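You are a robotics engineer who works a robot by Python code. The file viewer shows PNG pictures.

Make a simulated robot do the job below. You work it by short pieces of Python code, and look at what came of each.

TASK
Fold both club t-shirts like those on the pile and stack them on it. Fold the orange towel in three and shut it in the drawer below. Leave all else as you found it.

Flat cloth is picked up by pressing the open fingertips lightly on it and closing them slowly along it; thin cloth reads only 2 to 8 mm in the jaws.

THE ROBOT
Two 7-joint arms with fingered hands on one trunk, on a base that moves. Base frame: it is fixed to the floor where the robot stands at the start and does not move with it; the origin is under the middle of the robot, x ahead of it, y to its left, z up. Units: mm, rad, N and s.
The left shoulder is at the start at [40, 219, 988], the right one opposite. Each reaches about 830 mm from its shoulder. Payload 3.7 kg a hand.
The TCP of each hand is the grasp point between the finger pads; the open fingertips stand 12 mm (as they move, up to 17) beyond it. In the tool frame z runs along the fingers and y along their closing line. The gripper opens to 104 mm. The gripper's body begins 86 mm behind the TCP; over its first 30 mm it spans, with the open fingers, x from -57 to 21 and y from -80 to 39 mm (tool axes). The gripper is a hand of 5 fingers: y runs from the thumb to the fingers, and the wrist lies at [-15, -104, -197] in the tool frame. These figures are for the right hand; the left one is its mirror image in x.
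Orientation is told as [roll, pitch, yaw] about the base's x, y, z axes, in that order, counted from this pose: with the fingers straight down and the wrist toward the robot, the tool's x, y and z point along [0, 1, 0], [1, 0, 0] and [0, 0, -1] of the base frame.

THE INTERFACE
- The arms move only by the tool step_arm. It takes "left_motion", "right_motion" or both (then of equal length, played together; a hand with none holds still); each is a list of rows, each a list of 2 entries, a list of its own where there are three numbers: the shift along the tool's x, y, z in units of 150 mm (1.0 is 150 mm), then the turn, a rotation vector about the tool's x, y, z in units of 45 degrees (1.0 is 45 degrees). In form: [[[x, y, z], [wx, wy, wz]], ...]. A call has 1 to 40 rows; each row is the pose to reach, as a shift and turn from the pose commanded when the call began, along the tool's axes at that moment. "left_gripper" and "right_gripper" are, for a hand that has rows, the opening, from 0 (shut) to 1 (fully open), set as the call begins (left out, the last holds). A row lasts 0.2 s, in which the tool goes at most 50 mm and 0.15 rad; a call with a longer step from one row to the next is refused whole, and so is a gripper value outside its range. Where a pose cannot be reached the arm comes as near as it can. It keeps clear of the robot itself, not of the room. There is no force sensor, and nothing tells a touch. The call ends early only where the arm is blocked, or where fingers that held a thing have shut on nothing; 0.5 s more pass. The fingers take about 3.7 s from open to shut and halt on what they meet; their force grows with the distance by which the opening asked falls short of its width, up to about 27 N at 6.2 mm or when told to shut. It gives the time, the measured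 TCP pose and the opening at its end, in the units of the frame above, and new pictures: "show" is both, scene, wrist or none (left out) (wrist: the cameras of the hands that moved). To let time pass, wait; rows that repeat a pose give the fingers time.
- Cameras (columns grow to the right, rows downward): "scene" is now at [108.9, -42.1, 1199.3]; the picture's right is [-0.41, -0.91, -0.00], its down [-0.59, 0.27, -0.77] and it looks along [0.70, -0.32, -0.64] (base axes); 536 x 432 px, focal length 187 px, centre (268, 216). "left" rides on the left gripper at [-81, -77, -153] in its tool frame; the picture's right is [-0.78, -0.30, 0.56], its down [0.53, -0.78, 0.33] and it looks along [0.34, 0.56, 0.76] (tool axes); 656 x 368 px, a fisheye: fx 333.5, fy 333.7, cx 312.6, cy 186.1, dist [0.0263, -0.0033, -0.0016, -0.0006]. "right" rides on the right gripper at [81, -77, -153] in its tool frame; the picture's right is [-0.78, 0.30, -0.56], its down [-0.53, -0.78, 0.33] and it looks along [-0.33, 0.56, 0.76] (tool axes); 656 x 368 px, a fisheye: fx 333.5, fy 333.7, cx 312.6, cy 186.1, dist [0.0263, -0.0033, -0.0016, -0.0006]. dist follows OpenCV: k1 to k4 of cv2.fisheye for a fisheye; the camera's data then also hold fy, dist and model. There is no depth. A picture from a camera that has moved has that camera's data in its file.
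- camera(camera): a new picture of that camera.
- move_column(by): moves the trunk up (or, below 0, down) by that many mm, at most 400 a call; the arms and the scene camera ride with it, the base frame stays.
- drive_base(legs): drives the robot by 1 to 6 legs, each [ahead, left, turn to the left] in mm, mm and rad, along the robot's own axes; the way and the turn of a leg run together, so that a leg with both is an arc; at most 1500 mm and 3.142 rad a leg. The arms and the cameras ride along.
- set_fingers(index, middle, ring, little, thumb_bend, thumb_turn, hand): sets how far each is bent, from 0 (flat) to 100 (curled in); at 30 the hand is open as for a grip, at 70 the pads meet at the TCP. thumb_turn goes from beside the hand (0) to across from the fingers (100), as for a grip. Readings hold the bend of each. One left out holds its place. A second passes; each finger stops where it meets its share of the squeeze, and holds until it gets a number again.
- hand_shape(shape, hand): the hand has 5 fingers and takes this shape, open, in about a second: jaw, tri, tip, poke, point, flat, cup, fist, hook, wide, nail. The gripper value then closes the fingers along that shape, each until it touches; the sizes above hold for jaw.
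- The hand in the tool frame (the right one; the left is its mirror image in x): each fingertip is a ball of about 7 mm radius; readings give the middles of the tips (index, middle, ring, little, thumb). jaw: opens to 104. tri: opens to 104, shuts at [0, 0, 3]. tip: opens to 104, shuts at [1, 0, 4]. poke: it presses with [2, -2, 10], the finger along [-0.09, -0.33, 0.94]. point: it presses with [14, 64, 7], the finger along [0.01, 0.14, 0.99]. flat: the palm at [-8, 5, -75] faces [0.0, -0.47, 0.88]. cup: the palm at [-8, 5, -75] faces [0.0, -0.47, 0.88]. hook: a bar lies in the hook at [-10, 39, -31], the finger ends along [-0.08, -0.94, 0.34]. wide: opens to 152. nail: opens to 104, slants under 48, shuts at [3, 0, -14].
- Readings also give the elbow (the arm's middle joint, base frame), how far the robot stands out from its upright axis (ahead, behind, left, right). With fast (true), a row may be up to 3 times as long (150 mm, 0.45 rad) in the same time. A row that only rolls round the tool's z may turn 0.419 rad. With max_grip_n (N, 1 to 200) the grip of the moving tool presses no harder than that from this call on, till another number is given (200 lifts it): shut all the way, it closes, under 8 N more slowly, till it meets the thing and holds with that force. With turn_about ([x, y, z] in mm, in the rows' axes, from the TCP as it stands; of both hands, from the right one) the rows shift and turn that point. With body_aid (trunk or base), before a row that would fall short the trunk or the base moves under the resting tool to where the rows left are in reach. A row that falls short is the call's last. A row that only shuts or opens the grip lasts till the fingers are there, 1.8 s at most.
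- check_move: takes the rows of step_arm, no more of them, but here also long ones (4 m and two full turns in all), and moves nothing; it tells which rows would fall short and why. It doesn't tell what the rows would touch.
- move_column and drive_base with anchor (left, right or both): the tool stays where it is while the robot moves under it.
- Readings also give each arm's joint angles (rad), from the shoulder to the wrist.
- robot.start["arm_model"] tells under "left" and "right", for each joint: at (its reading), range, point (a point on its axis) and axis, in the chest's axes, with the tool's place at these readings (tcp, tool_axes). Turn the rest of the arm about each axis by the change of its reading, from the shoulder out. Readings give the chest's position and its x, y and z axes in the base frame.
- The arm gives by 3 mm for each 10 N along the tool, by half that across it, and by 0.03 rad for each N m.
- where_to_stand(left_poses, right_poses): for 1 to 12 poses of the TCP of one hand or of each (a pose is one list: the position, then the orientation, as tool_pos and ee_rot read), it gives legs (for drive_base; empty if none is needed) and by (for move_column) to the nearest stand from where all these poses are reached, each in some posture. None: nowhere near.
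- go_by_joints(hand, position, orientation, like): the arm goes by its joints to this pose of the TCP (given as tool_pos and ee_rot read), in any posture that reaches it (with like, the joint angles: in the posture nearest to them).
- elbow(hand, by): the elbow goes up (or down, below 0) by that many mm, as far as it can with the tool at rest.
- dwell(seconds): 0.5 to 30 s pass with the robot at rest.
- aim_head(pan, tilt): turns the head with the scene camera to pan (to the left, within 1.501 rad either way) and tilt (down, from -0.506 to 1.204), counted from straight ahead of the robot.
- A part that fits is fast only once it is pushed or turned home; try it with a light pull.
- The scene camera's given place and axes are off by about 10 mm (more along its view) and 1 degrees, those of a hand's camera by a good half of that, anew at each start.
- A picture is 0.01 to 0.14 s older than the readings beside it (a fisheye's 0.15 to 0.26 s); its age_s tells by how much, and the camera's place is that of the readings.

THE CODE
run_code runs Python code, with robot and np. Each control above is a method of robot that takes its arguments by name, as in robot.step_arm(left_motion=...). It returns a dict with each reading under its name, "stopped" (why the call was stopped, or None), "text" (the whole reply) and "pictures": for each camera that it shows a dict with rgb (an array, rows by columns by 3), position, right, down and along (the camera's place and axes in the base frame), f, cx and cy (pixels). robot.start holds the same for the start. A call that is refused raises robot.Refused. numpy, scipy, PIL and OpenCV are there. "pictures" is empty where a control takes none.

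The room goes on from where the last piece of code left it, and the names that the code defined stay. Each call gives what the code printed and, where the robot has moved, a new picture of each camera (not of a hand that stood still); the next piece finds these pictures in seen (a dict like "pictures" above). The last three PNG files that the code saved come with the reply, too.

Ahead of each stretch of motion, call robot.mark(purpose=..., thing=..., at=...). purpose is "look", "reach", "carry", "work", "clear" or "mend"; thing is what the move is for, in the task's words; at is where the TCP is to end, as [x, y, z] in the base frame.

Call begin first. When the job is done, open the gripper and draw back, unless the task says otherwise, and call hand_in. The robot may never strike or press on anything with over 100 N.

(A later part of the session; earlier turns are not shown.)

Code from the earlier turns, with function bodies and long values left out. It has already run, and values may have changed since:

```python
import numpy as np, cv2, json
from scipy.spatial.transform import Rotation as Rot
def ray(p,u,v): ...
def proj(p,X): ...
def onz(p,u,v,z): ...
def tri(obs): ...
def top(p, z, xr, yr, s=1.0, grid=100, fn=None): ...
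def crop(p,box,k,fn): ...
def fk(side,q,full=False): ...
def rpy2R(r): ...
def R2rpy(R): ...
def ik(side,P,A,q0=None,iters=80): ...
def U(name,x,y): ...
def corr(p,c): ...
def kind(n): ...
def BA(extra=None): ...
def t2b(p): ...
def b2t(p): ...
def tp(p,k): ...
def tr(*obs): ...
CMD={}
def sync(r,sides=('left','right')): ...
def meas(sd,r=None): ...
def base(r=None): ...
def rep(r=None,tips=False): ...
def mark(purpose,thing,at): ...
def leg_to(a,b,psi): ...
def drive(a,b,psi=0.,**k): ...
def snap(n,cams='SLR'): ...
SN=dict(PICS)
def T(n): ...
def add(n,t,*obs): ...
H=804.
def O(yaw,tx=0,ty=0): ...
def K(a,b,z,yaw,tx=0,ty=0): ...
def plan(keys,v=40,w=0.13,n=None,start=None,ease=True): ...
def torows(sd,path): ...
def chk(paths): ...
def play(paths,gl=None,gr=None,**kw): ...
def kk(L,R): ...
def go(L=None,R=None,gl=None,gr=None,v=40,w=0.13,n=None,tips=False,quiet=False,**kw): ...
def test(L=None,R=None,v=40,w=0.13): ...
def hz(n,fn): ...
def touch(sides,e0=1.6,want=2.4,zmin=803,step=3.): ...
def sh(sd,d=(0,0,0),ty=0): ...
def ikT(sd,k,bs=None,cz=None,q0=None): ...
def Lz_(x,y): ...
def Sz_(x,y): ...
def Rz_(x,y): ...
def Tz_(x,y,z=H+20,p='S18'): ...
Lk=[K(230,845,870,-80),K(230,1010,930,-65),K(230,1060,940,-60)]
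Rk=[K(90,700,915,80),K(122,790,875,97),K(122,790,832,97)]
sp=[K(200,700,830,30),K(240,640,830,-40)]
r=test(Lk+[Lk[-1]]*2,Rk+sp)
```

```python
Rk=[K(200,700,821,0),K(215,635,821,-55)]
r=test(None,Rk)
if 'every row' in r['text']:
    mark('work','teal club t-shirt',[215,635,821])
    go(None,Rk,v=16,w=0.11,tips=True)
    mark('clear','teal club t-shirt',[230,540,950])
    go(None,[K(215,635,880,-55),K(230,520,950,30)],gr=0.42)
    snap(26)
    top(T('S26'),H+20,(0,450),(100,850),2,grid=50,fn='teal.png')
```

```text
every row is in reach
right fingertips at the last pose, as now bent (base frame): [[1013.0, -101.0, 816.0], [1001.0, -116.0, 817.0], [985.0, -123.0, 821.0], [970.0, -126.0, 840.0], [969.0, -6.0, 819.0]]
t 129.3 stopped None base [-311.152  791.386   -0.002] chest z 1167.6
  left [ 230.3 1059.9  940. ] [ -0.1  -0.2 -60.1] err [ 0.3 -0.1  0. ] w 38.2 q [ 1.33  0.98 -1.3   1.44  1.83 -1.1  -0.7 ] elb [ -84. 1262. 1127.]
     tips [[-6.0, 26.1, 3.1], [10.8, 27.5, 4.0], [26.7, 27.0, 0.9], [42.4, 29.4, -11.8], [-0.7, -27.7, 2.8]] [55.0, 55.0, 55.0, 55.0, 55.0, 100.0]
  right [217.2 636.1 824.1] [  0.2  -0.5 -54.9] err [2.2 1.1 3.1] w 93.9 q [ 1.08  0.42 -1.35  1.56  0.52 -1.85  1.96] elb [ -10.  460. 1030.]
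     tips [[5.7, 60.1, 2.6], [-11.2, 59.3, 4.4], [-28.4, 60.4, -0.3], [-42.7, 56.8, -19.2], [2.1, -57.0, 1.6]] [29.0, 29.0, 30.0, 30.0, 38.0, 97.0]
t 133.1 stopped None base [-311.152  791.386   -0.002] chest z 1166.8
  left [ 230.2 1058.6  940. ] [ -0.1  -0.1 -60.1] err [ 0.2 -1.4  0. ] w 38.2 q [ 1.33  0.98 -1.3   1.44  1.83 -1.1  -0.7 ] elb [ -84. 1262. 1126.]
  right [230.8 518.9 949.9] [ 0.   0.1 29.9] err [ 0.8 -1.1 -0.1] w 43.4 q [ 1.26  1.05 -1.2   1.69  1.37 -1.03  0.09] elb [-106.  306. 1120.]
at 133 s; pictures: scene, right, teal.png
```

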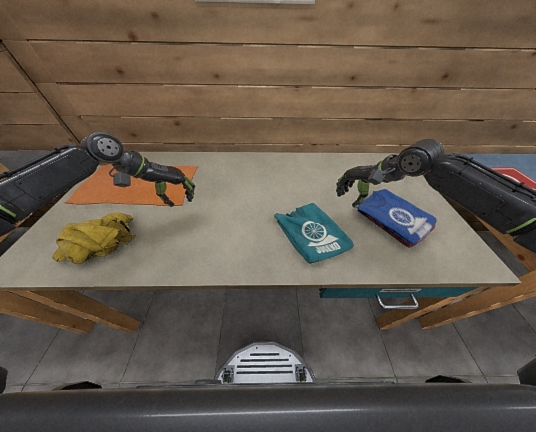

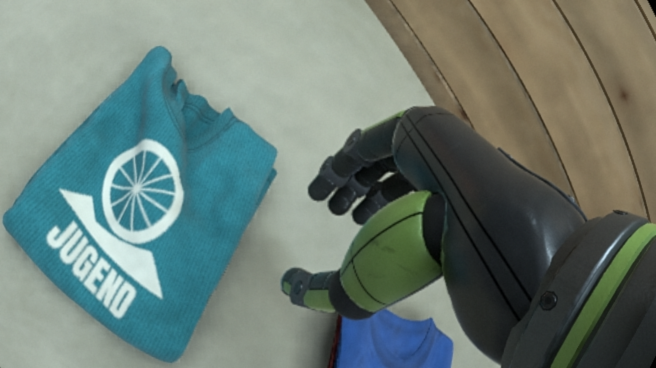

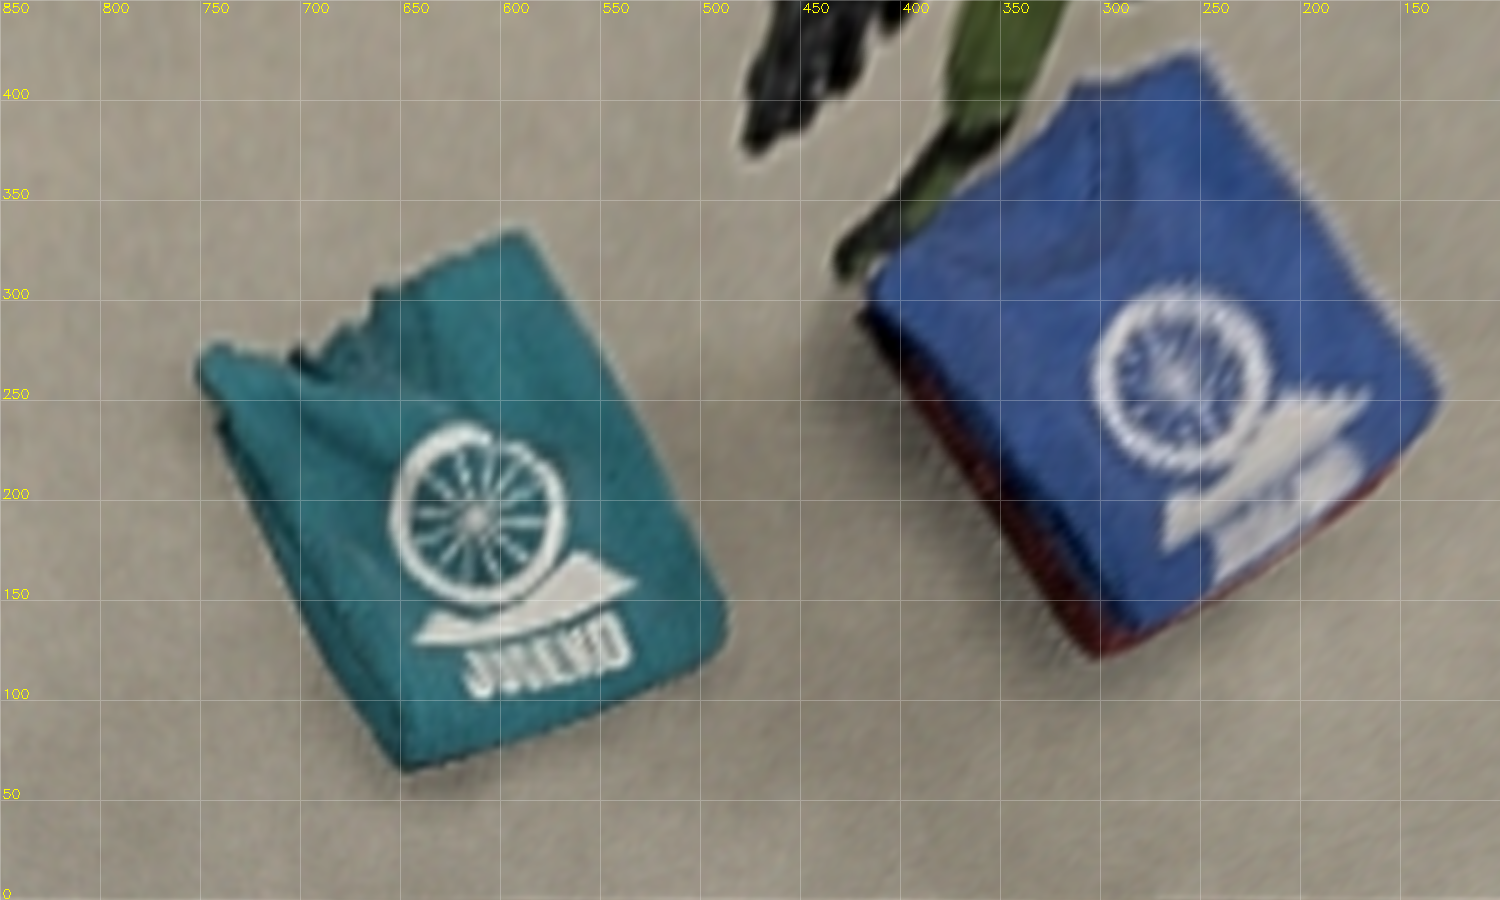

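```python
def RK(p,yaw,tilt):
    # yaw about z, then lean about the tool's x so that the thumb side goes down
    A=O(yaw); A2=A@Rot.from_euler('x',-tilt,degrees=True).as_matrix()
    if A2[2,1]*tilt<0: A2=A@Rot.from_euler('x',tilt,degrees=True).as_matrix()
    return (np.array(p,float),A2)
for bs,cz in (((-190,450,0),1167),((-175,420,0.2),1167),((-175,420,0.2),1100),((-175,430,0.26),1130)):
    print(bs,cz)
    for sd,k in (('left',RK([200,700,825],-62,25)),('right',RK([275,570,825],110,25)),('left',RK([248,372,860],-56,25)),('right',RK([335,245,860],116,25))):
        print('  ',sd,ikT(sd,k,np.array(bs),cz))
```

```text
(-190, 450, 0) 1167
   left (array([ 0.56,  1.37, -1.14,  1.85,  2.64, -0.49, -1.69]), np.float64(0.0), np.float64(0.0))
   right (array([ 1.01,  0.07, -1.19,  0.87,  2.03, -1.18, -1.5 ]), np.float64(0.2), np.float64(0.0))
   left (array([ 0.85,  0.5 , -1.32,  1.92,  0.46, -0.66,  0.55]), np.float64(0.0), np.float64(0.0))
   right (array([ 1.25,  0.29, -1.16,  0.13,  2.1 , -1.95, -2.14]), np.float64(5.1), np.float64(0.012))
(-175, 420, 0.2) 1167
   left (array([ 0.71,  1.14, -1.14,  1.7 ,  2.37, -0.69, -1.49]), np.float64(0.3), np.float64(0.001))
   right (array([ 0.94,  0.34, -1.17,  1.2 ,  2.  , -0.99, -1.33]), np.float64(0.2), np.float64(0.0))
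   left (array([ 0.92,  0.39, -1.4 ,  1.85,  0.63, -0.59,  0.38]), np.float64(0.2), np.float64(0.001))
   right (array([ 0.99,  0.82, -1.05,  0.94,  2.27, -1.67, -1.82]), np.float64(0.1), np.float64(0.0))
(-175, 420, 0.2) 1100
   left (array([ 0.84,  1.23, -1.15,  1.83,  2.33, -0.72, -1.31]), np.float64(0.0), np.float64(0.0))
   right (array([ 1.03,  0.39, -1.16,  1.34,  1.99, -1.01, -1.16]), np.float64(0.0), np.float64(0.0))
   left (array([ 1.1 ,  0.41, -1.41,  1.95,  0.72, -0.68,  0.5 ]), np.float64(0.2), np.float64(0.001))
   right (array([ 1.07,  0.89, -1.02,  1.07,  2.31, -1.69, -1.66]), np.float64(0.0), np.float64(0.0))
(-175, 430, 0.26) 1130
   left (array([ 0.83,  1.09, -1.17,  1.75,  2.26, -0.73, -1.31]), np.float64(0.0), np.float64(0.0))
   right (array([ 0.96,  0.49, -1.15,  1.38,  2.01, -0.97, -1.21]), np.float64(0.0), np.float64(0.0))
   left (array([ 1.04,  0.31, -1.44,  1.85,  0.7 , -0.63,  0.42]), np.float64(0.3), np.float64(0.002))
   right (array([ 0.98,  0.98, -1.02,  1.08,  2.34, -1.66, -1.75]), np.float64(0.0), np.float64(0.0))
at 133 s; pictures: none, as the robot has not moved
```

```python
mark('reach','teal club t-shirt',[292,790,940])
drive(-190,420,0.2)
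snap(27)
top(T('S27'),H+20,(0,450),(100,850),2,grid=50,fn='teal.png')
top(T('L27'),H+10,(0,450),(400,850),2,grid=50,fn='z1.png');
```

```text
t 136.1 stopped None base [-196.123  419.287    0.199] chest z 1166.7
  left [287.1 787.4 939.8] [  0.    0.1 -48.7] err [0. 0. 0.] w 38.2 q [ 1.33  0.98 -1.3   1.44  1.83 -1.1  -0.7 ] elb [ -63.  926. 1126.]
  right [393.4 259.2 949.6] [ 0.   0.1 41.1] err [0. 0. 0.] w 43.4 q [ 1.26  1.05 -1.2   1.69  1.37 -1.04  0.1 ] elb [ 105.  -16. 1120.]
at 136 s; pictures: scene, right, left, teal.png, z1.png
```

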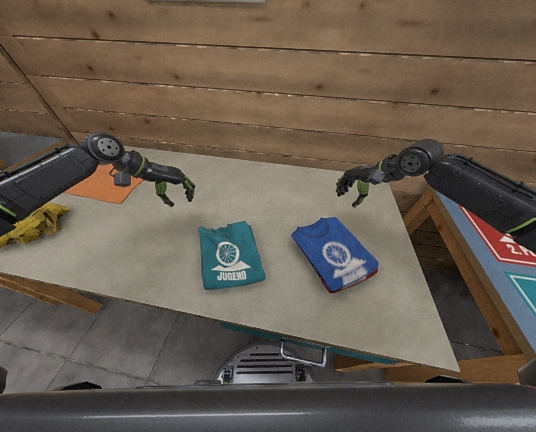

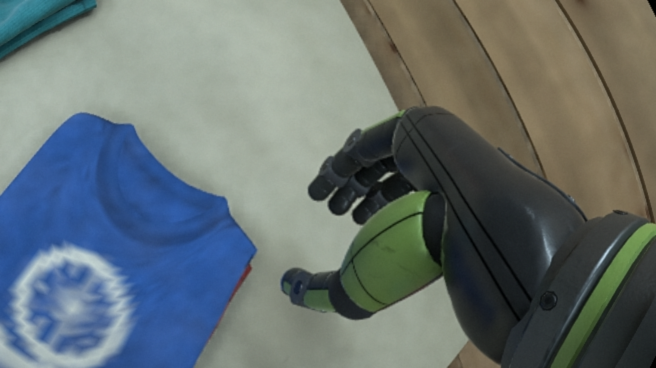

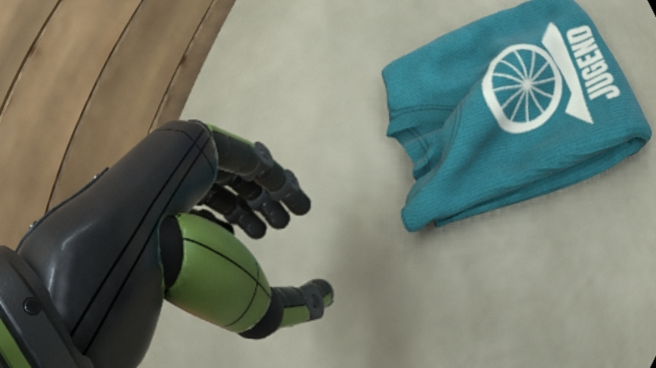

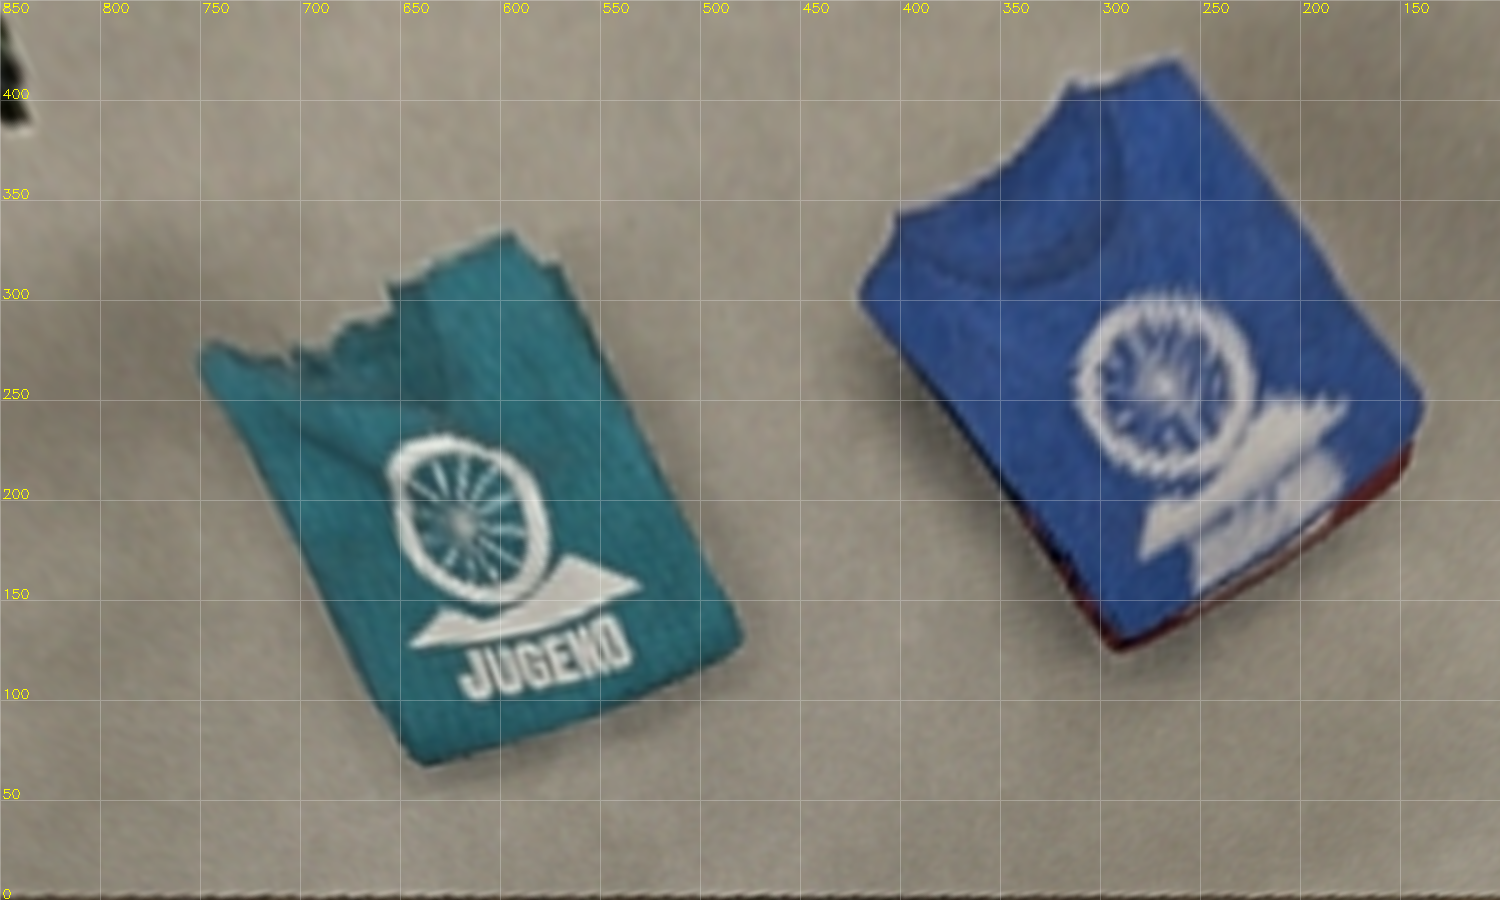

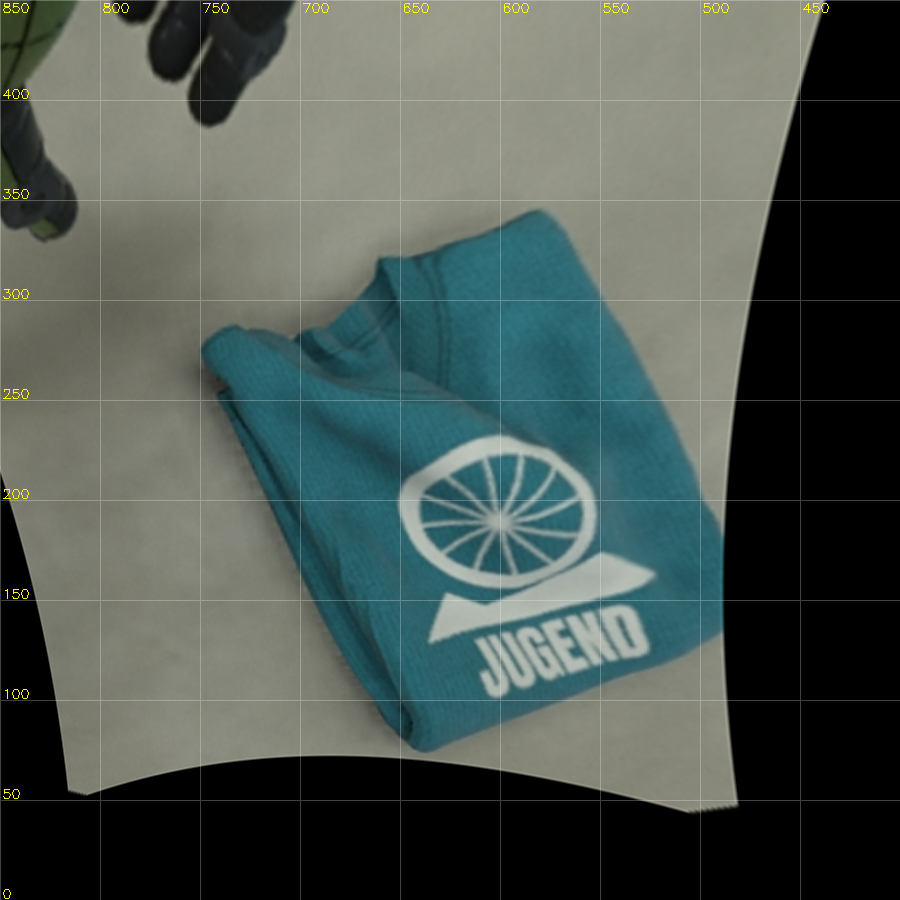

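```python
def FK_(F,yaw,tilt,s):
    # pose that puts the finger pads' middle at F, with half opening s
    A=RK([0,0,0],yaw,tilt)[1]; return (np.array(F,float)-s*A[:,1]-4*A[:,2],A)
def up(k,dz,d=(0,0)): return (k[0]+[d[0],d[1],dz],k[1])
FL=[220,680,821]; FR=[260,584,821]; yL,yR=-63,114
kl=FK_(FL,yL,12,30); kr=FK_(FR,yR,12,30)
Lk=[up(kl,75,(0,15)),up(kl,35),up(kl,2)]; Rk=[K(300,480,920,95),up(kr,35),up(kr,2)]
r=test(Lk,Rk)
if 'every row' in r['text']:
    mark('reach','teal club t-shirt',kl[0])
    go(Lk,Rk,v=32,gl=0.44,gr=0.44,tips=True)
    snap(28); hz(28,'hz.png')
```

```text
every row is in reach
left fingertips at the last pose, as now bent (base frame): [[995.0, -10.0, 822.0], [1012.0, -7.0, 822.0], [1028.0, -3.0, 825.0], [1042.0, 2.0, 838.0], [988.0, 42.0, 812.0]]
right fingertips at the last pose, as now bent (base frame): [[1015.0, -117.0, 823.0], [1032.0, -115.0, 823.0], [1048.0, -112.0, 827.0], [1063.0, -108.0, 839.0], [1032.0, -173.0, 812.0]]
t 139.6 stopped None base [-196.101  419.19     0.199] chest z 1167.0
  left [205.6 707.7 821.3] [  0.  -12.2 -63.1] err [-0.7  0.8  0.6] w 45.0 q [ 0.93  1.08 -1.29  1.67  2.03 -0.76 -1.13] elb [-115.  933. 1073.]
     tips [[-5.7, 29.8, 3.6], [10.9, 30.4, 4.8], [26.9, 31.4, 0.6], [42.1, 32.4, -12.0], [-0.5, -31.0, 3.5]] [52.0, 52.0, 52.0, 53.0, 52.0, 100.0]
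  right [272.  558.5 822.8] [ -0.1 -12.2 114. ] err [-0.3  2.   2.1] w 45.5 q [ 1.03  0.27 -1.2   1.15  1.8  -1.13 -1.21] elb [ 167.  198. 1015.]
     tips [[6.4, 29.9, 4.2], [-10.8, 30.0, 4.2], [-27.9, 29.9, 0.3], [-43.1, 33.2, -12.6], [0.3, -31.2, 2.2]] [52.0, 53.0, 53.0, 52.0, 52.0, 100.0]
at 140 s; pictures: scene, right, left, hz.png
```

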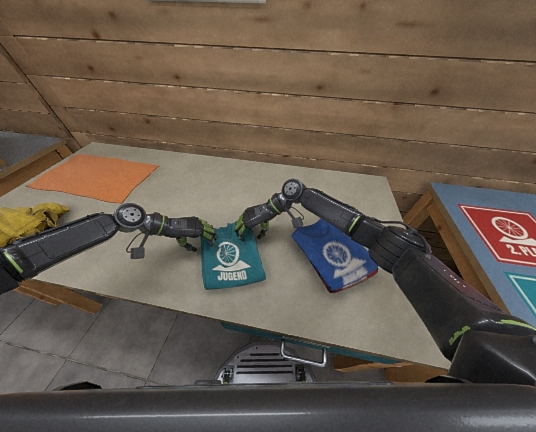

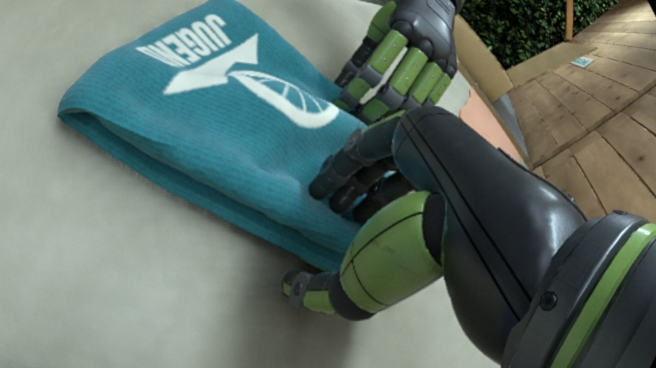

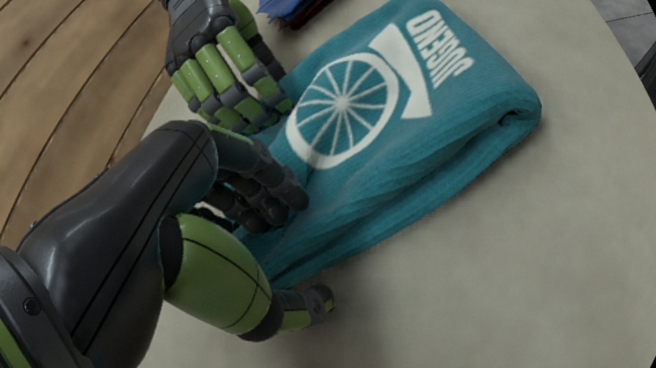

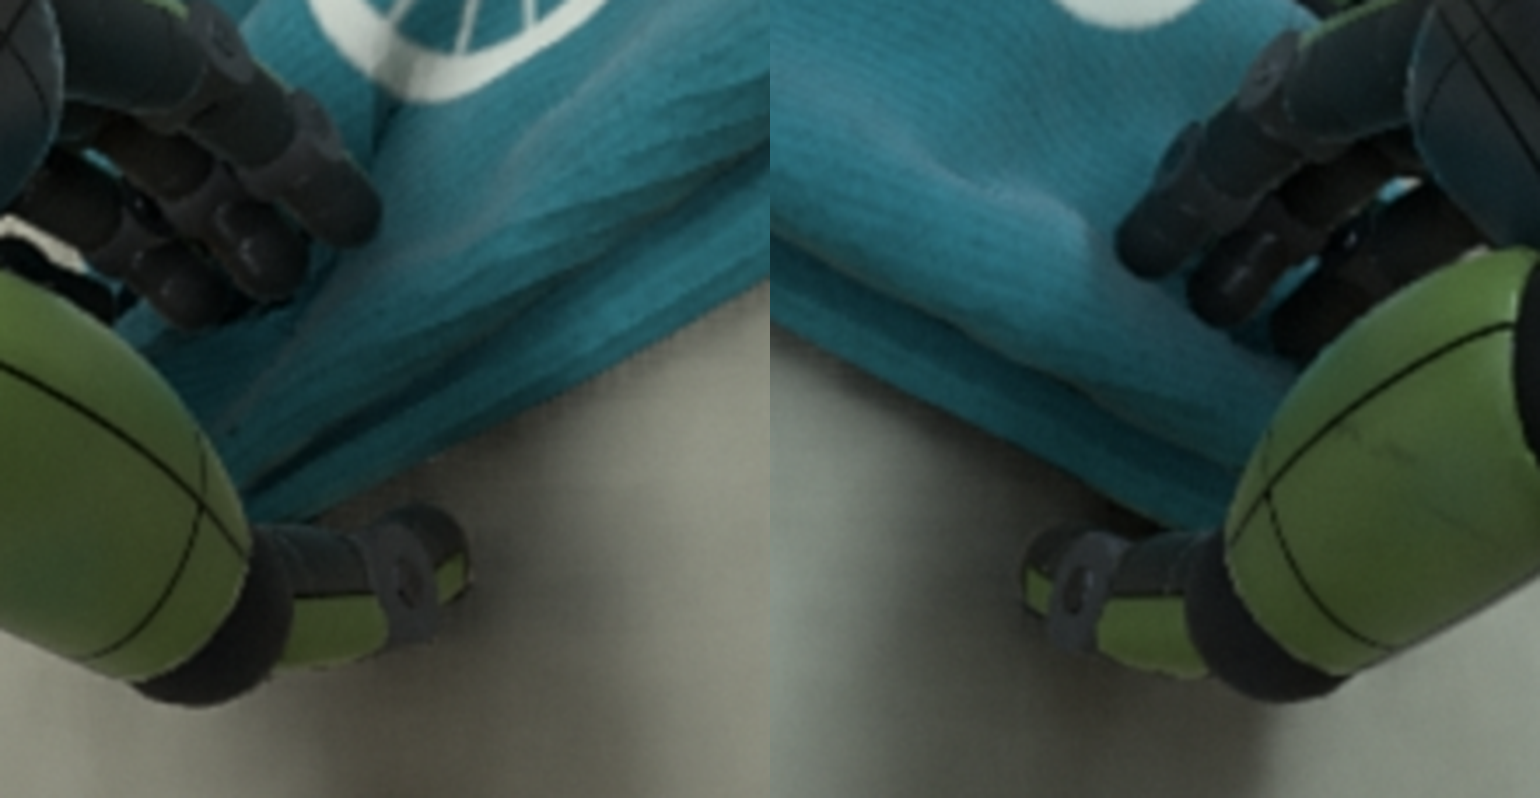

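```python
def closing(F,yaw,t0,t1,s0,n=9,dF=(0,0,0)):
    out=[]
    for i in range(1,n+1):
        u=min(1,i/(n-1)); s=s0+(7-s0)*u
        sn=(2*s0*np.sin(np.radians(t0)))*(1-u)+14*np.sin(np.radians(t1))*u
        out.append(FK_(np.array(F)+np.array(dF)*u,yaw,t0+(t1-t0)*u**1.5,s))
    return out
pl=closing([220,680,820],yL,12,30,30,dF=(-2,4,-2)); pr=closing([260,584,822],yR,12,30,30,dF=(2,-4,-2))
for k in pl: print((k[0]-k[1][:,1]*0)[2].round(1),end=' ')
r=chk({'left':pl,'right':pr}); print(r['text'][:200])
if 'every row' in r['text']:
    mark('work','teal club t-shirt',pl[-1][0])
    play({'left':pl,'right':pr},gl=0,gr=0); rep(tips=True)
    snap(29); hz(29,'hz0.png')
    mark('carry','teal club t-shirt',pl[-1][0]+[0,0,50])
    go([up(pl[-1],50,(-3,6))],[up(pr[-1],50,(3,-6))],v=15,tips=True)
    snap(30); hz(30,'hz.png')
```

```text
817.6 817.4 817.2 817.0 816.9 817.0 817.4 818.0 818.0 every row is in reach
left fingertips at the last pose, as now bent (base frame): [[1000.0, -29.0, 830.0], [1017.0, -25.0, 830.0], [1032.0, -20.0, 833.0], [1045.0, -11.0, 844.0], [993.0, 24.0, 800.0]]
t 141.8 stopped None base [-196.101  419.19     0.199] chest z 1167.3
  left [212.9 693.1 820.7] [ -0.1 -30.2 -62.8] err [-1.4  1.9  2.7] w 0.0 q [ 0.66  1.03 -1.05  1.54  2.44 -0.79 -1.6 ] elb [-134.  922. 1033.]
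     tips [[-4.2, 4.9, 4.6], [12.3, 4.2, 3.4], [28.4, 1.2, 0.7], [42.7, 2.4, -11.9], [1.1, -11.9, 2.2]] [69.0, 71.0, 71.0, 72.0, 67.0, 100.0]
  right [265.4 573.9 823.1] [ -0.3 -30.  114. ] err [0.1 1.3 3.1] w 0.0 q [ 0.89  0.24 -1.02  1.01  2.   -1.17 -1.49] elb [145. 204. 980.]
     tips [[5.9, 5.2, 5.0], [-12.2, 3.2, 4.8], [-27.7, 1.4, 1.2], [-42.2, 1.8, -13.3], [1.7, -13.0, 4.4]] [68.0, 70.0, 71.0, 72.0, 68.0, 100.0]
t 143.6 stopped None base [-196.101  419.19     0.199] chest z 1165.7
  left [210.5 698.2 868.3] [ -0.1 -30.1 -62.8] err [-0.8  1.   0.3] w 0.0 q [ 0.74  1.12 -1.06  1.65  2.44 -0.79 -1.48] elb [-142.  935. 1060.]
     tips [[-7.5, 5.2, 4.3], [11.4, 3.3, 5.1], [28.4, 1.2, 0.7], [42.7, 2.4, -11.9], [0.0, -10.8, 2.8]] [68.0, 71.0, 71.0, 72.0, 67.0, 100.0]
  right [268.1 568.7 870.5] [ -0.1 -29.8 113.8] err [-0.2  2.   0.5] w 0.0 q [ 0.96  0.3  -1.03  1.15  2.02 -1.16 -1.36] elb [156. 186. 997.]
     tips [[6.8, 5.8, 5.1], [-14.4, 3.0, 4.8], [-27.9, 0.2, 1.0], [-42.2, 1.8, -13.3], [-0.5, -10.9, 3.7]] [67.0, 71.0, 72.0, 72.0, 68.0, 100.0]
at 145 s; pictures: scene, right, left, hz0.png, hz.png
```

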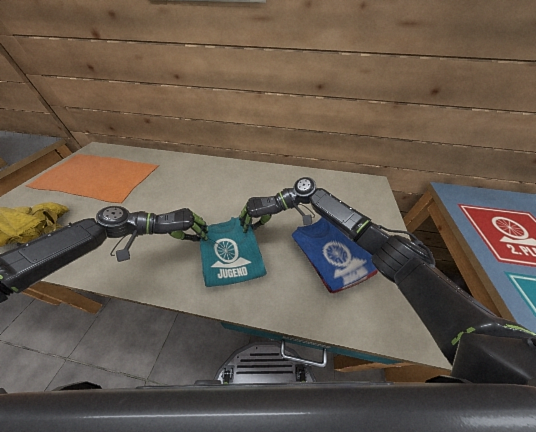

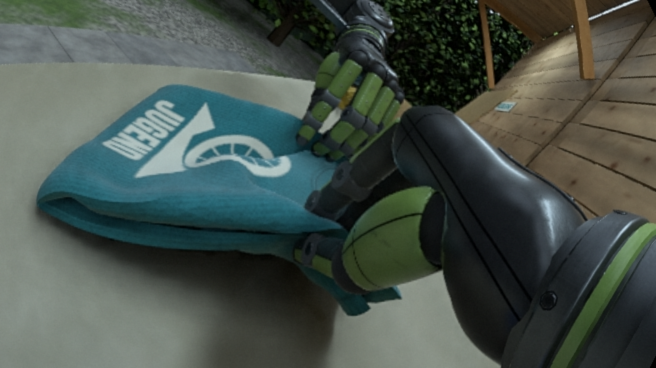

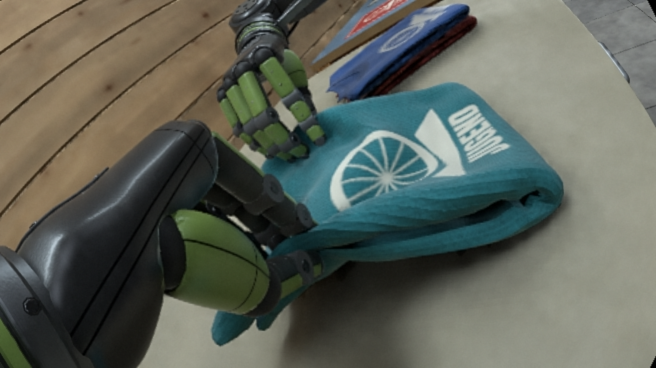

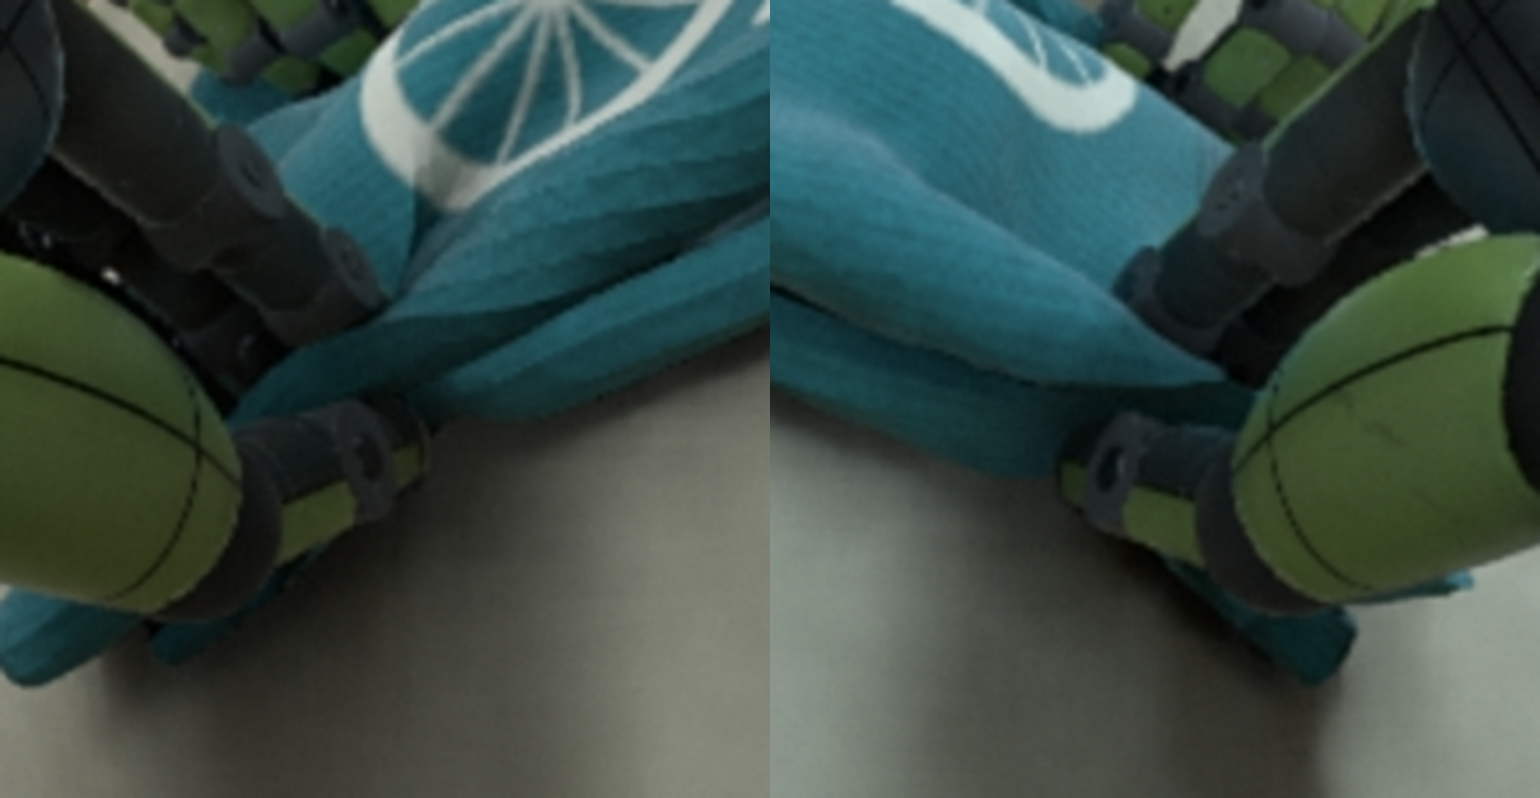

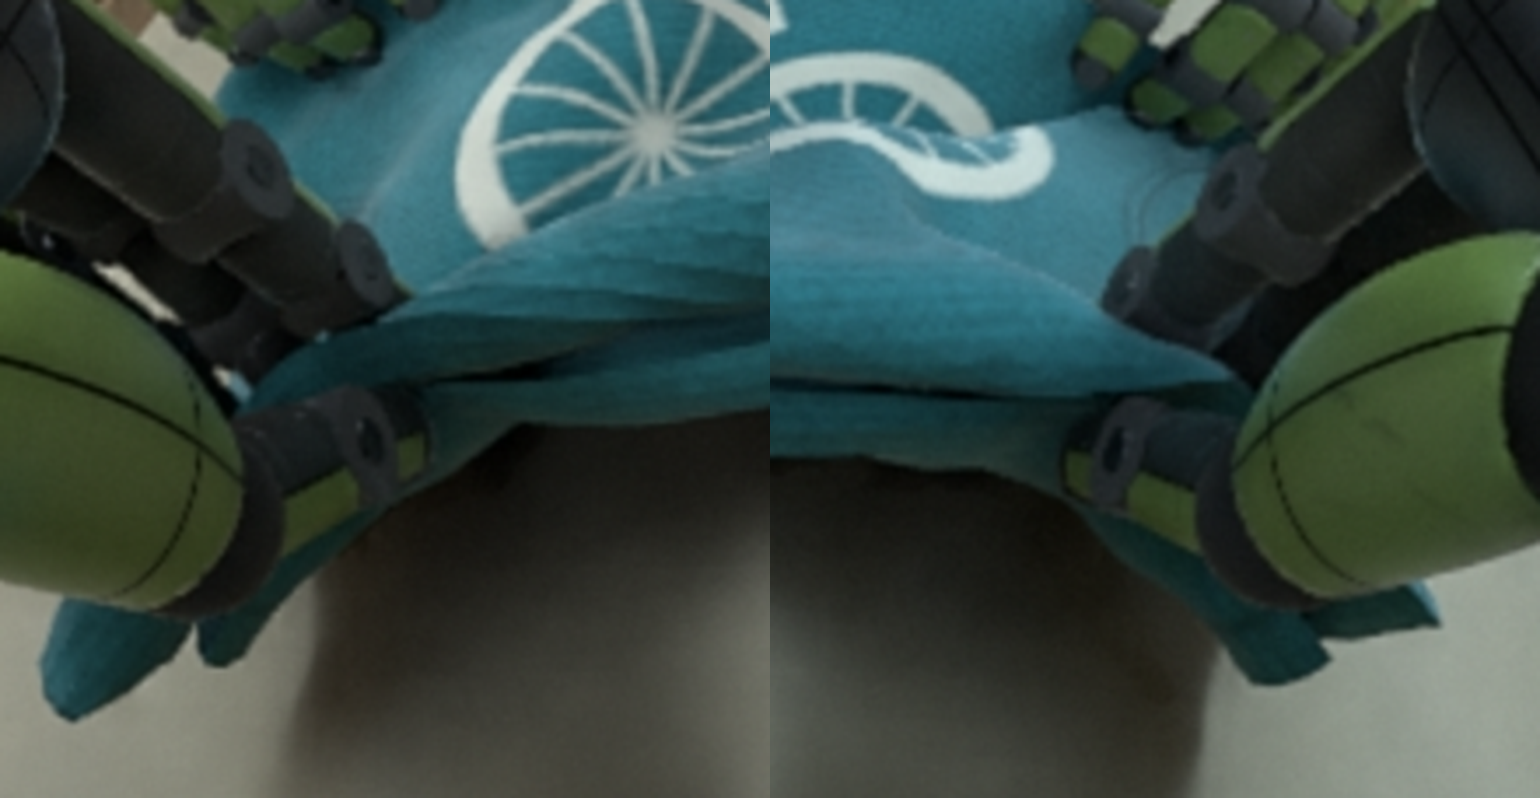

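```python
def pair(mid,ang,half,z,yl,yr,tl=30):
    d=np.array([-np.sin(np.radians(ang)),np.cos(np.radians(ang))])
    return RK([*(np.array(mid)+half*d),z],yl,tl),RK([*(np.array(mid)-half*d),z],yr,tl)
dp=np.array([np.cos(np.radians(34)),np.sin(np.radians(34))]); PM=np.array([296,305.])
ks=[pair((225,615),24,72,965,-63,114),pair((215,480),27,72,1010,-60,117),pair(PM-75*dp,31,72,1005,-56,121)]
fin=[pair(PM-45*dp,31,72,950,-56,121),pair(PM-12*dp,31,72,890,-56,121),pair(PM,31,72,855,-56,121)]
r=test([k[0] for k in ks+fin],[k[1] for k in ks+fin])
if 'every row' in r['text']:
    mark('carry','teal club t-shirt',ks[-1][0][0])
    go([k[0] for k in ks],[k[1] for k in ks],v=28)
    snap(31); crop(SN['S31'],(260,130,420,310),6,'z1.png')
```

```text
every row is in reach
left fingertips at the last pose, as now bent (base frame): [[967.0, -336.0, 854.0], [984.0, -327.0, 853.0], [997.0, -318.0, 855.0], [1009.0, -307.0, 867.0], [968.0, -319.0, 847.0]]
right fingertips at the last pose, as now bent (base frame): [[1007.0, -459.0, 854.0], [1028.0, -454.0, 853.0], [1043.0, -454.0, 855.0], [1059.0, -455.0, 868.0], [1019.0, -471.0, 847.0]]
t 149.5 stopped None base [-196.101  419.19     0.199] chest z 1166.9
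  left [ 196.2  326.3 1005.3] [ -0.1 -29.9 -56.1] err [-0.5  1.5  0.3] w 0.0 q [ 1.12  0.3  -1.3   2.11  0.62 -0.88  0.66] elb [  63.  771. 1039.]
  right [ 270.8  202.3 1004.9] [ -0.1 -30.  121.1] err [-0.1  1.  -0.1] w 0.0 q [ 0.99  1.   -0.75  1.25  2.39 -1.88 -1.5 ] elb [  95.  -13. 1080.]
at 150 s; pictures: scene, right, left, z1.png
```

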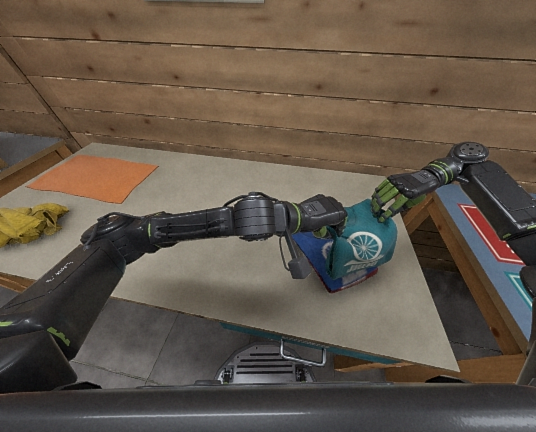

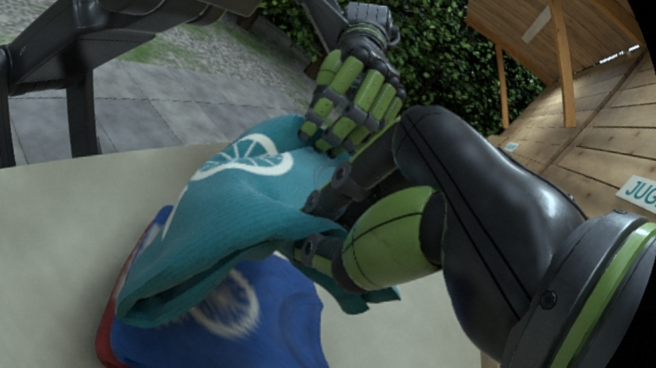

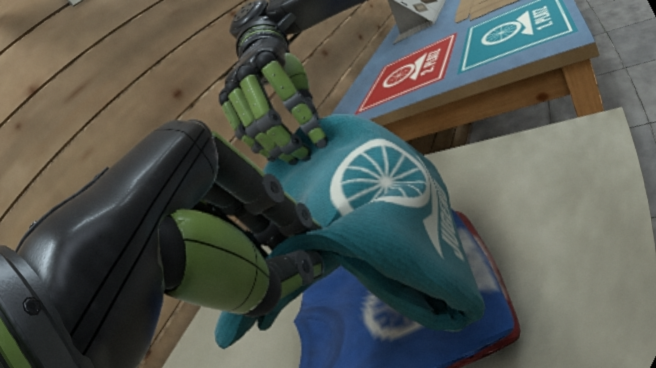

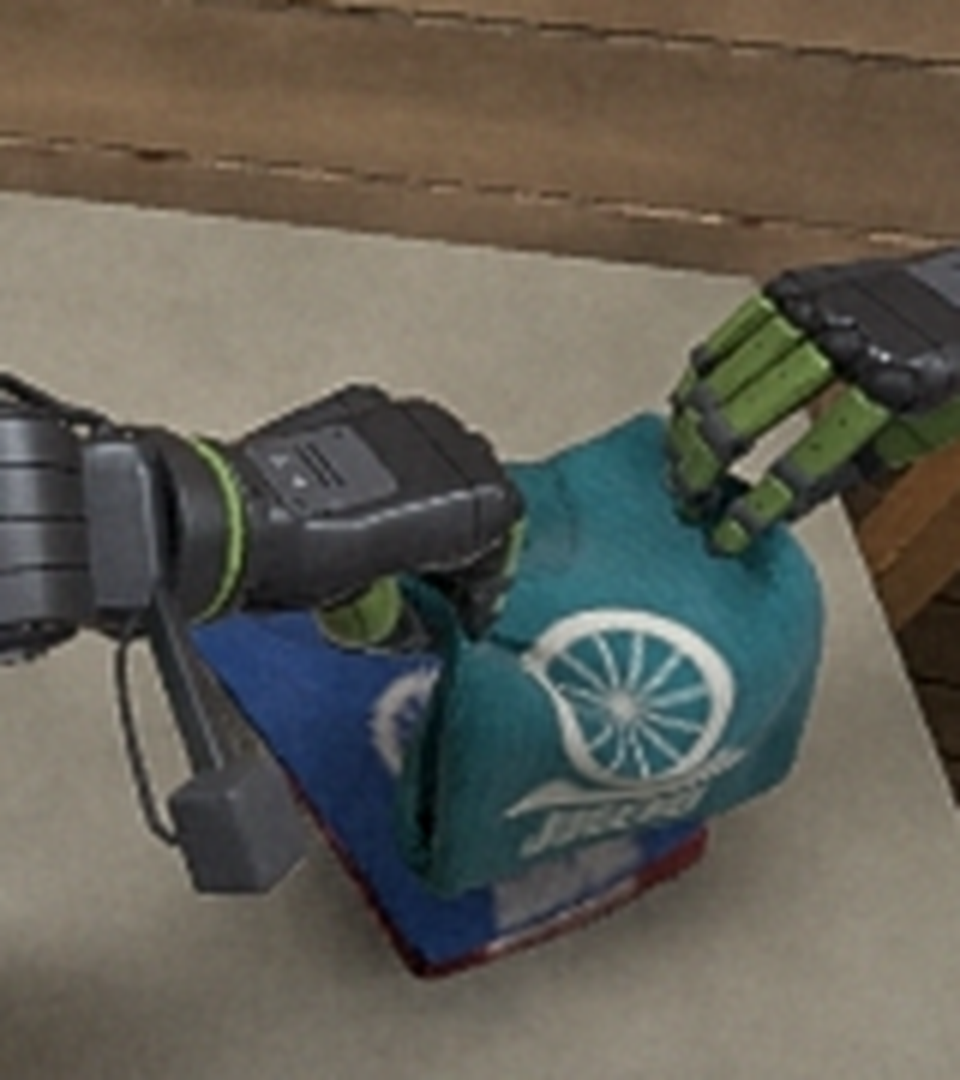

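```python
cl=tri([(T('L31'),462,328),(T('S31'),333.5,278.5)]); cr=tri([(T('R31'),122,320),(T('S31'),392.5,260)]); print(cl,cr)
m=(cl[0]+cr[0])/2; print((m[:2]-(PM-75*dp))@dp,(m[:2]-(PM-75*dp))@[-dp[1],dp[0]],m[2]-1005)
```

```text
(array([239.4, 240. , 692.5]), [6.8, 6.8]) (array([226.7, 135.7, 890.2]), [6.1, 6.1])
-42.69736383393788 -61.92055835133963 -213.64999999999998
at 150 s; pictures: none, as the robot has not moved
```

```python
lat=np.array([-dp[1],dp[0],0]); M0=np.r_[PM-75*dp,1005]
def onpl(p,u,v,X0,n):
    o,d=ray(p,u,v); return o+d*((X0-o)@n)/(d@n)
for p,u,v,sg in (('L31',462,328,1),('L31',484,305,1),('R31',122,320,-1),('R31',116,305,-1),('S31',333.5,278.5,1)):
    X=onpl(T(p),u,v,M0+sg*85*lat,lat); print(p,((X-M0)[:2]@dp).round(),(X[2]-1005).round(),np.linalg.norm((X-M0-sg*85*lat)).round())
```

```text
L31 -40.0 -124.0 130.0
L31 -61.0 -110.0 126.0
R31 -68.0 -144.0 159.0
R31 -78.0 -128.0 149.0
S31 -63.0 -112.0 128.0
at 150 s; pictures: none, as the robot has not moved
```

```python
fin=[pair(PM-90*dp,31,72,970,-56,121),pair(PM-50*dp,31,72,938,-56,121),pair(PM-16*dp,31,72,893,-56,121),pair(PM,31,73,856,-56,121)]
r=test([k[0] for k in fin],[k[1] for k in fin])
if 'every row' in r['text']:
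    mark('carry','teal club t-shirt',fin[-1][0][0])
    go([k[0] for k in fin],[k[1] for k in fin],v=18)
    snap(32); crop(SN['S32'],(260,150,420,310),6,'z1.png')
```

```text
every row is in reach
left fingertips at the last pose, as now bent (base frame): [[966.0, -335.0, 855.0], [984.0, -326.0, 854.0], [997.0, -317.0, 856.0], [1009.0, -306.0, 868.0], [968.0, -318.0, 848.0]]
right fingertips at the last pose, as now bent (base frame): [[1008.0, -460.0, 855.0], [1028.0, -455.0, 854.0], [1043.0, -455.0, 855.0], [1059.0, -456.0, 869.0], [1018.0, -473.0, 848.0]]
t 152.9 stopped None base [-196.198  419.168    0.199] chest z 1166.9
  left [256.5 368.8 860.2] [ -0.  -30.4 -56.2] err [-1.9  1.2  4.2] w 0.0 q [ 0.97  0.4  -1.47  1.76  0.61 -0.39  0.43] elb [  26.  793. 1000.]
  right [333.  244.1 863. ] [ -0.6 -30.4 121.4] err [-0.6  1.7  7. ] w 0.0 q [ 1.05  0.6  -0.88  0.55  2.1  -1.94 -1.96] elb [ 156.   95. 1044.]
at 155 s; pictures: scene, right, left, z1.png
```

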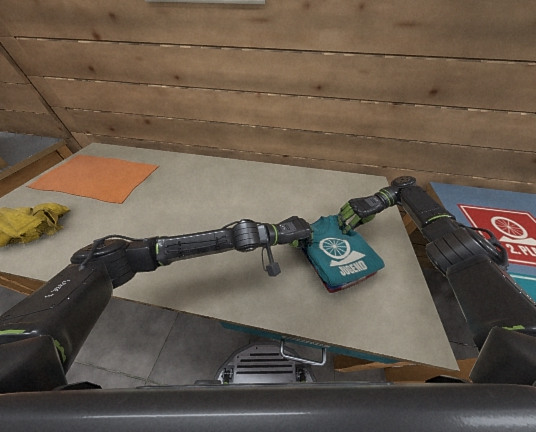

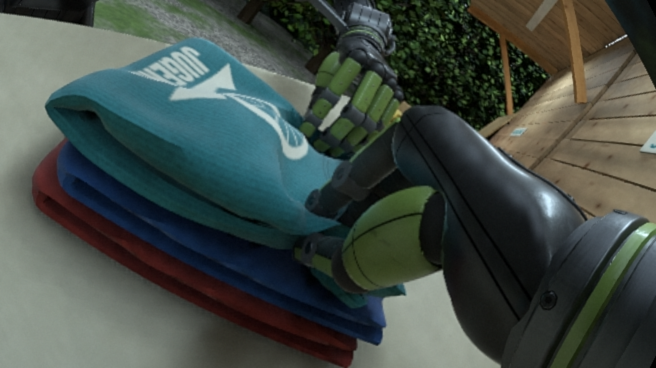

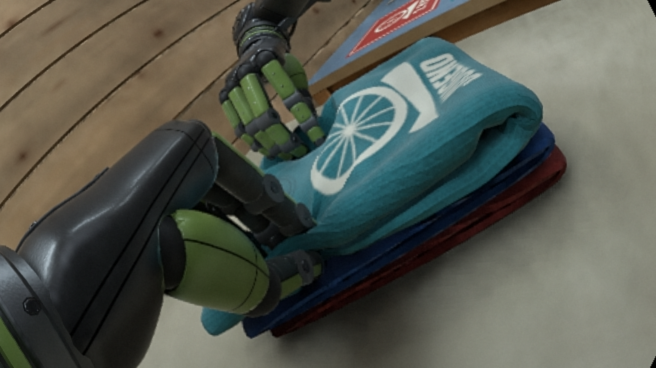

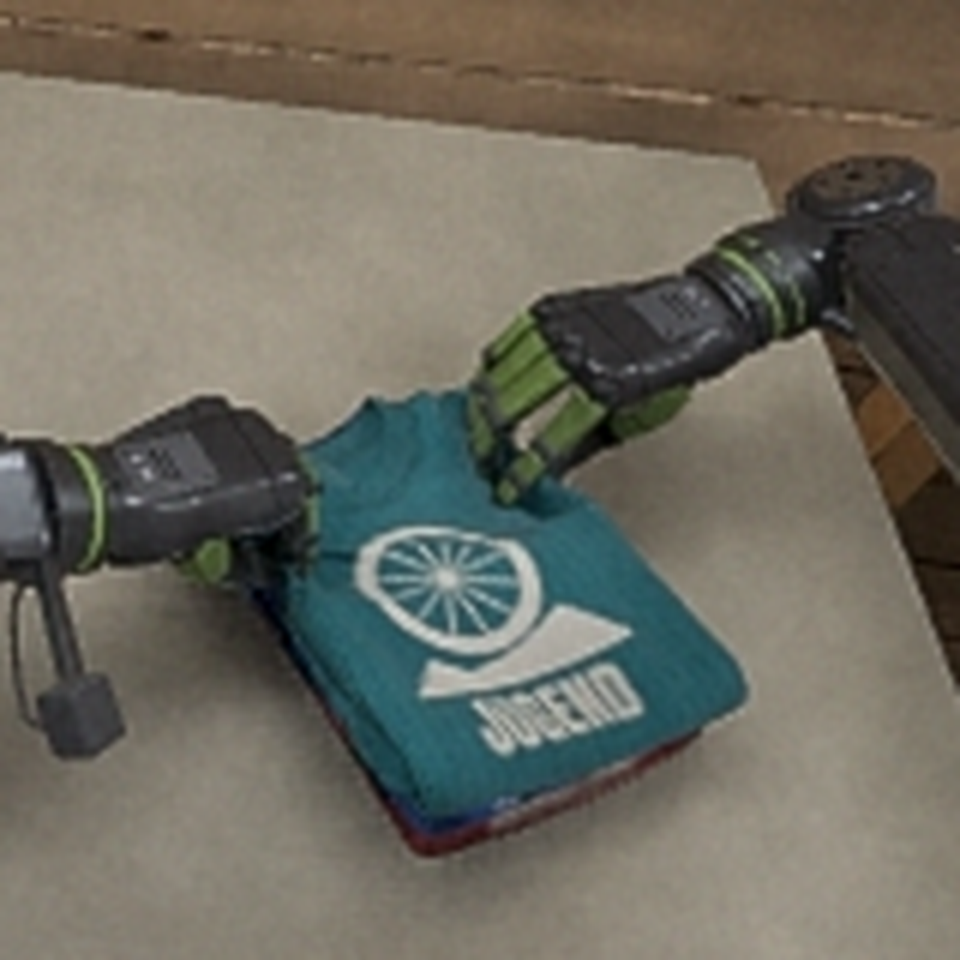

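```python
def opening(sd,yaw,z,t0=30,t1=12,s1=28,n=8):
    P,A=CMD[sd]; F=P+7*A[:,1]+4*A[:,2]; F[2]=z
    return [FK_(F,yaw,t0+(t1-t0)*min(1,i/(n-2)),7+(s1-7)*min(1,i/(n-1))) for i in range(1,n+1)]
pl=opening('left',-56,865); pr=opening('right',121,868)
l2=lat[:2]
Lk=[up(pl[-1],4,22*l2),up(pl[-1],14,48*l2),K(230,520,960,-56)]; Rk=[up(pr[-1],4,-22*l2),up(pr[-1],14,-48*l2),K(230,130,980,95)]
r=chk({'left':pl+plan({'left':Lk,'right':Rk},start={'left':pl[-1],'right':pr[-1]})['left'],'right':pr+plan({'left':Lk,'right':Rk},start={'left':pl[-1],'right':pr[-1]})['right']}); print(r['text'][:300])
if 'every row' in r['text']:
    mark('clear','teal club t-shirt',[230,520,960])
    play({'left':pl,'right':pr},gl=0.4,gr=0.4)
    go(Lk,Rk,v=25)
    snap(33); crop(SN['S33'],(260,170,420,310),6,'z1.png')
    top(T('S33'),865,(50,480),(80,480),2,grid=50,fn='teal.png')
```

```text
every row is in reach
left fingertips at the last pose, as now bent (base frame): [[972.0, -178.0, 955.0], [989.0, -169.0, 955.0], [1003.0, -161.0, 959.0], [1017.0, -157.0, 972.0], [973.0, -160.0, 957.0]]
right fingertips at the last pose, as now bent (base frame): [[885.0, -544.0, 975.0], [905.0, -
t 161.4 stopped None base [-196.101  419.19     0.199] chest z 1167.5
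  left [229.6 521.6 960.7] [  0.1  -0.1 -56.1] err [-0.4  1.6  0.7] w 42.1 q [ 1.54  0.66 -1.56  1.94  1.46 -0.92  0.13] elb [  26.  867. 1159.]
  right [229.3 131.3 980.1] [-0.1 -0.1 94.8] err [-0.7  1.3  0.1] w 42.4 q [ 0.9   1.51 -0.84  1.82  2.14 -1.39 -1.19] elb [ -16.  -92. 1157.]
at 161 s; pictures: scene, right, left, z1.png, teal.png
```

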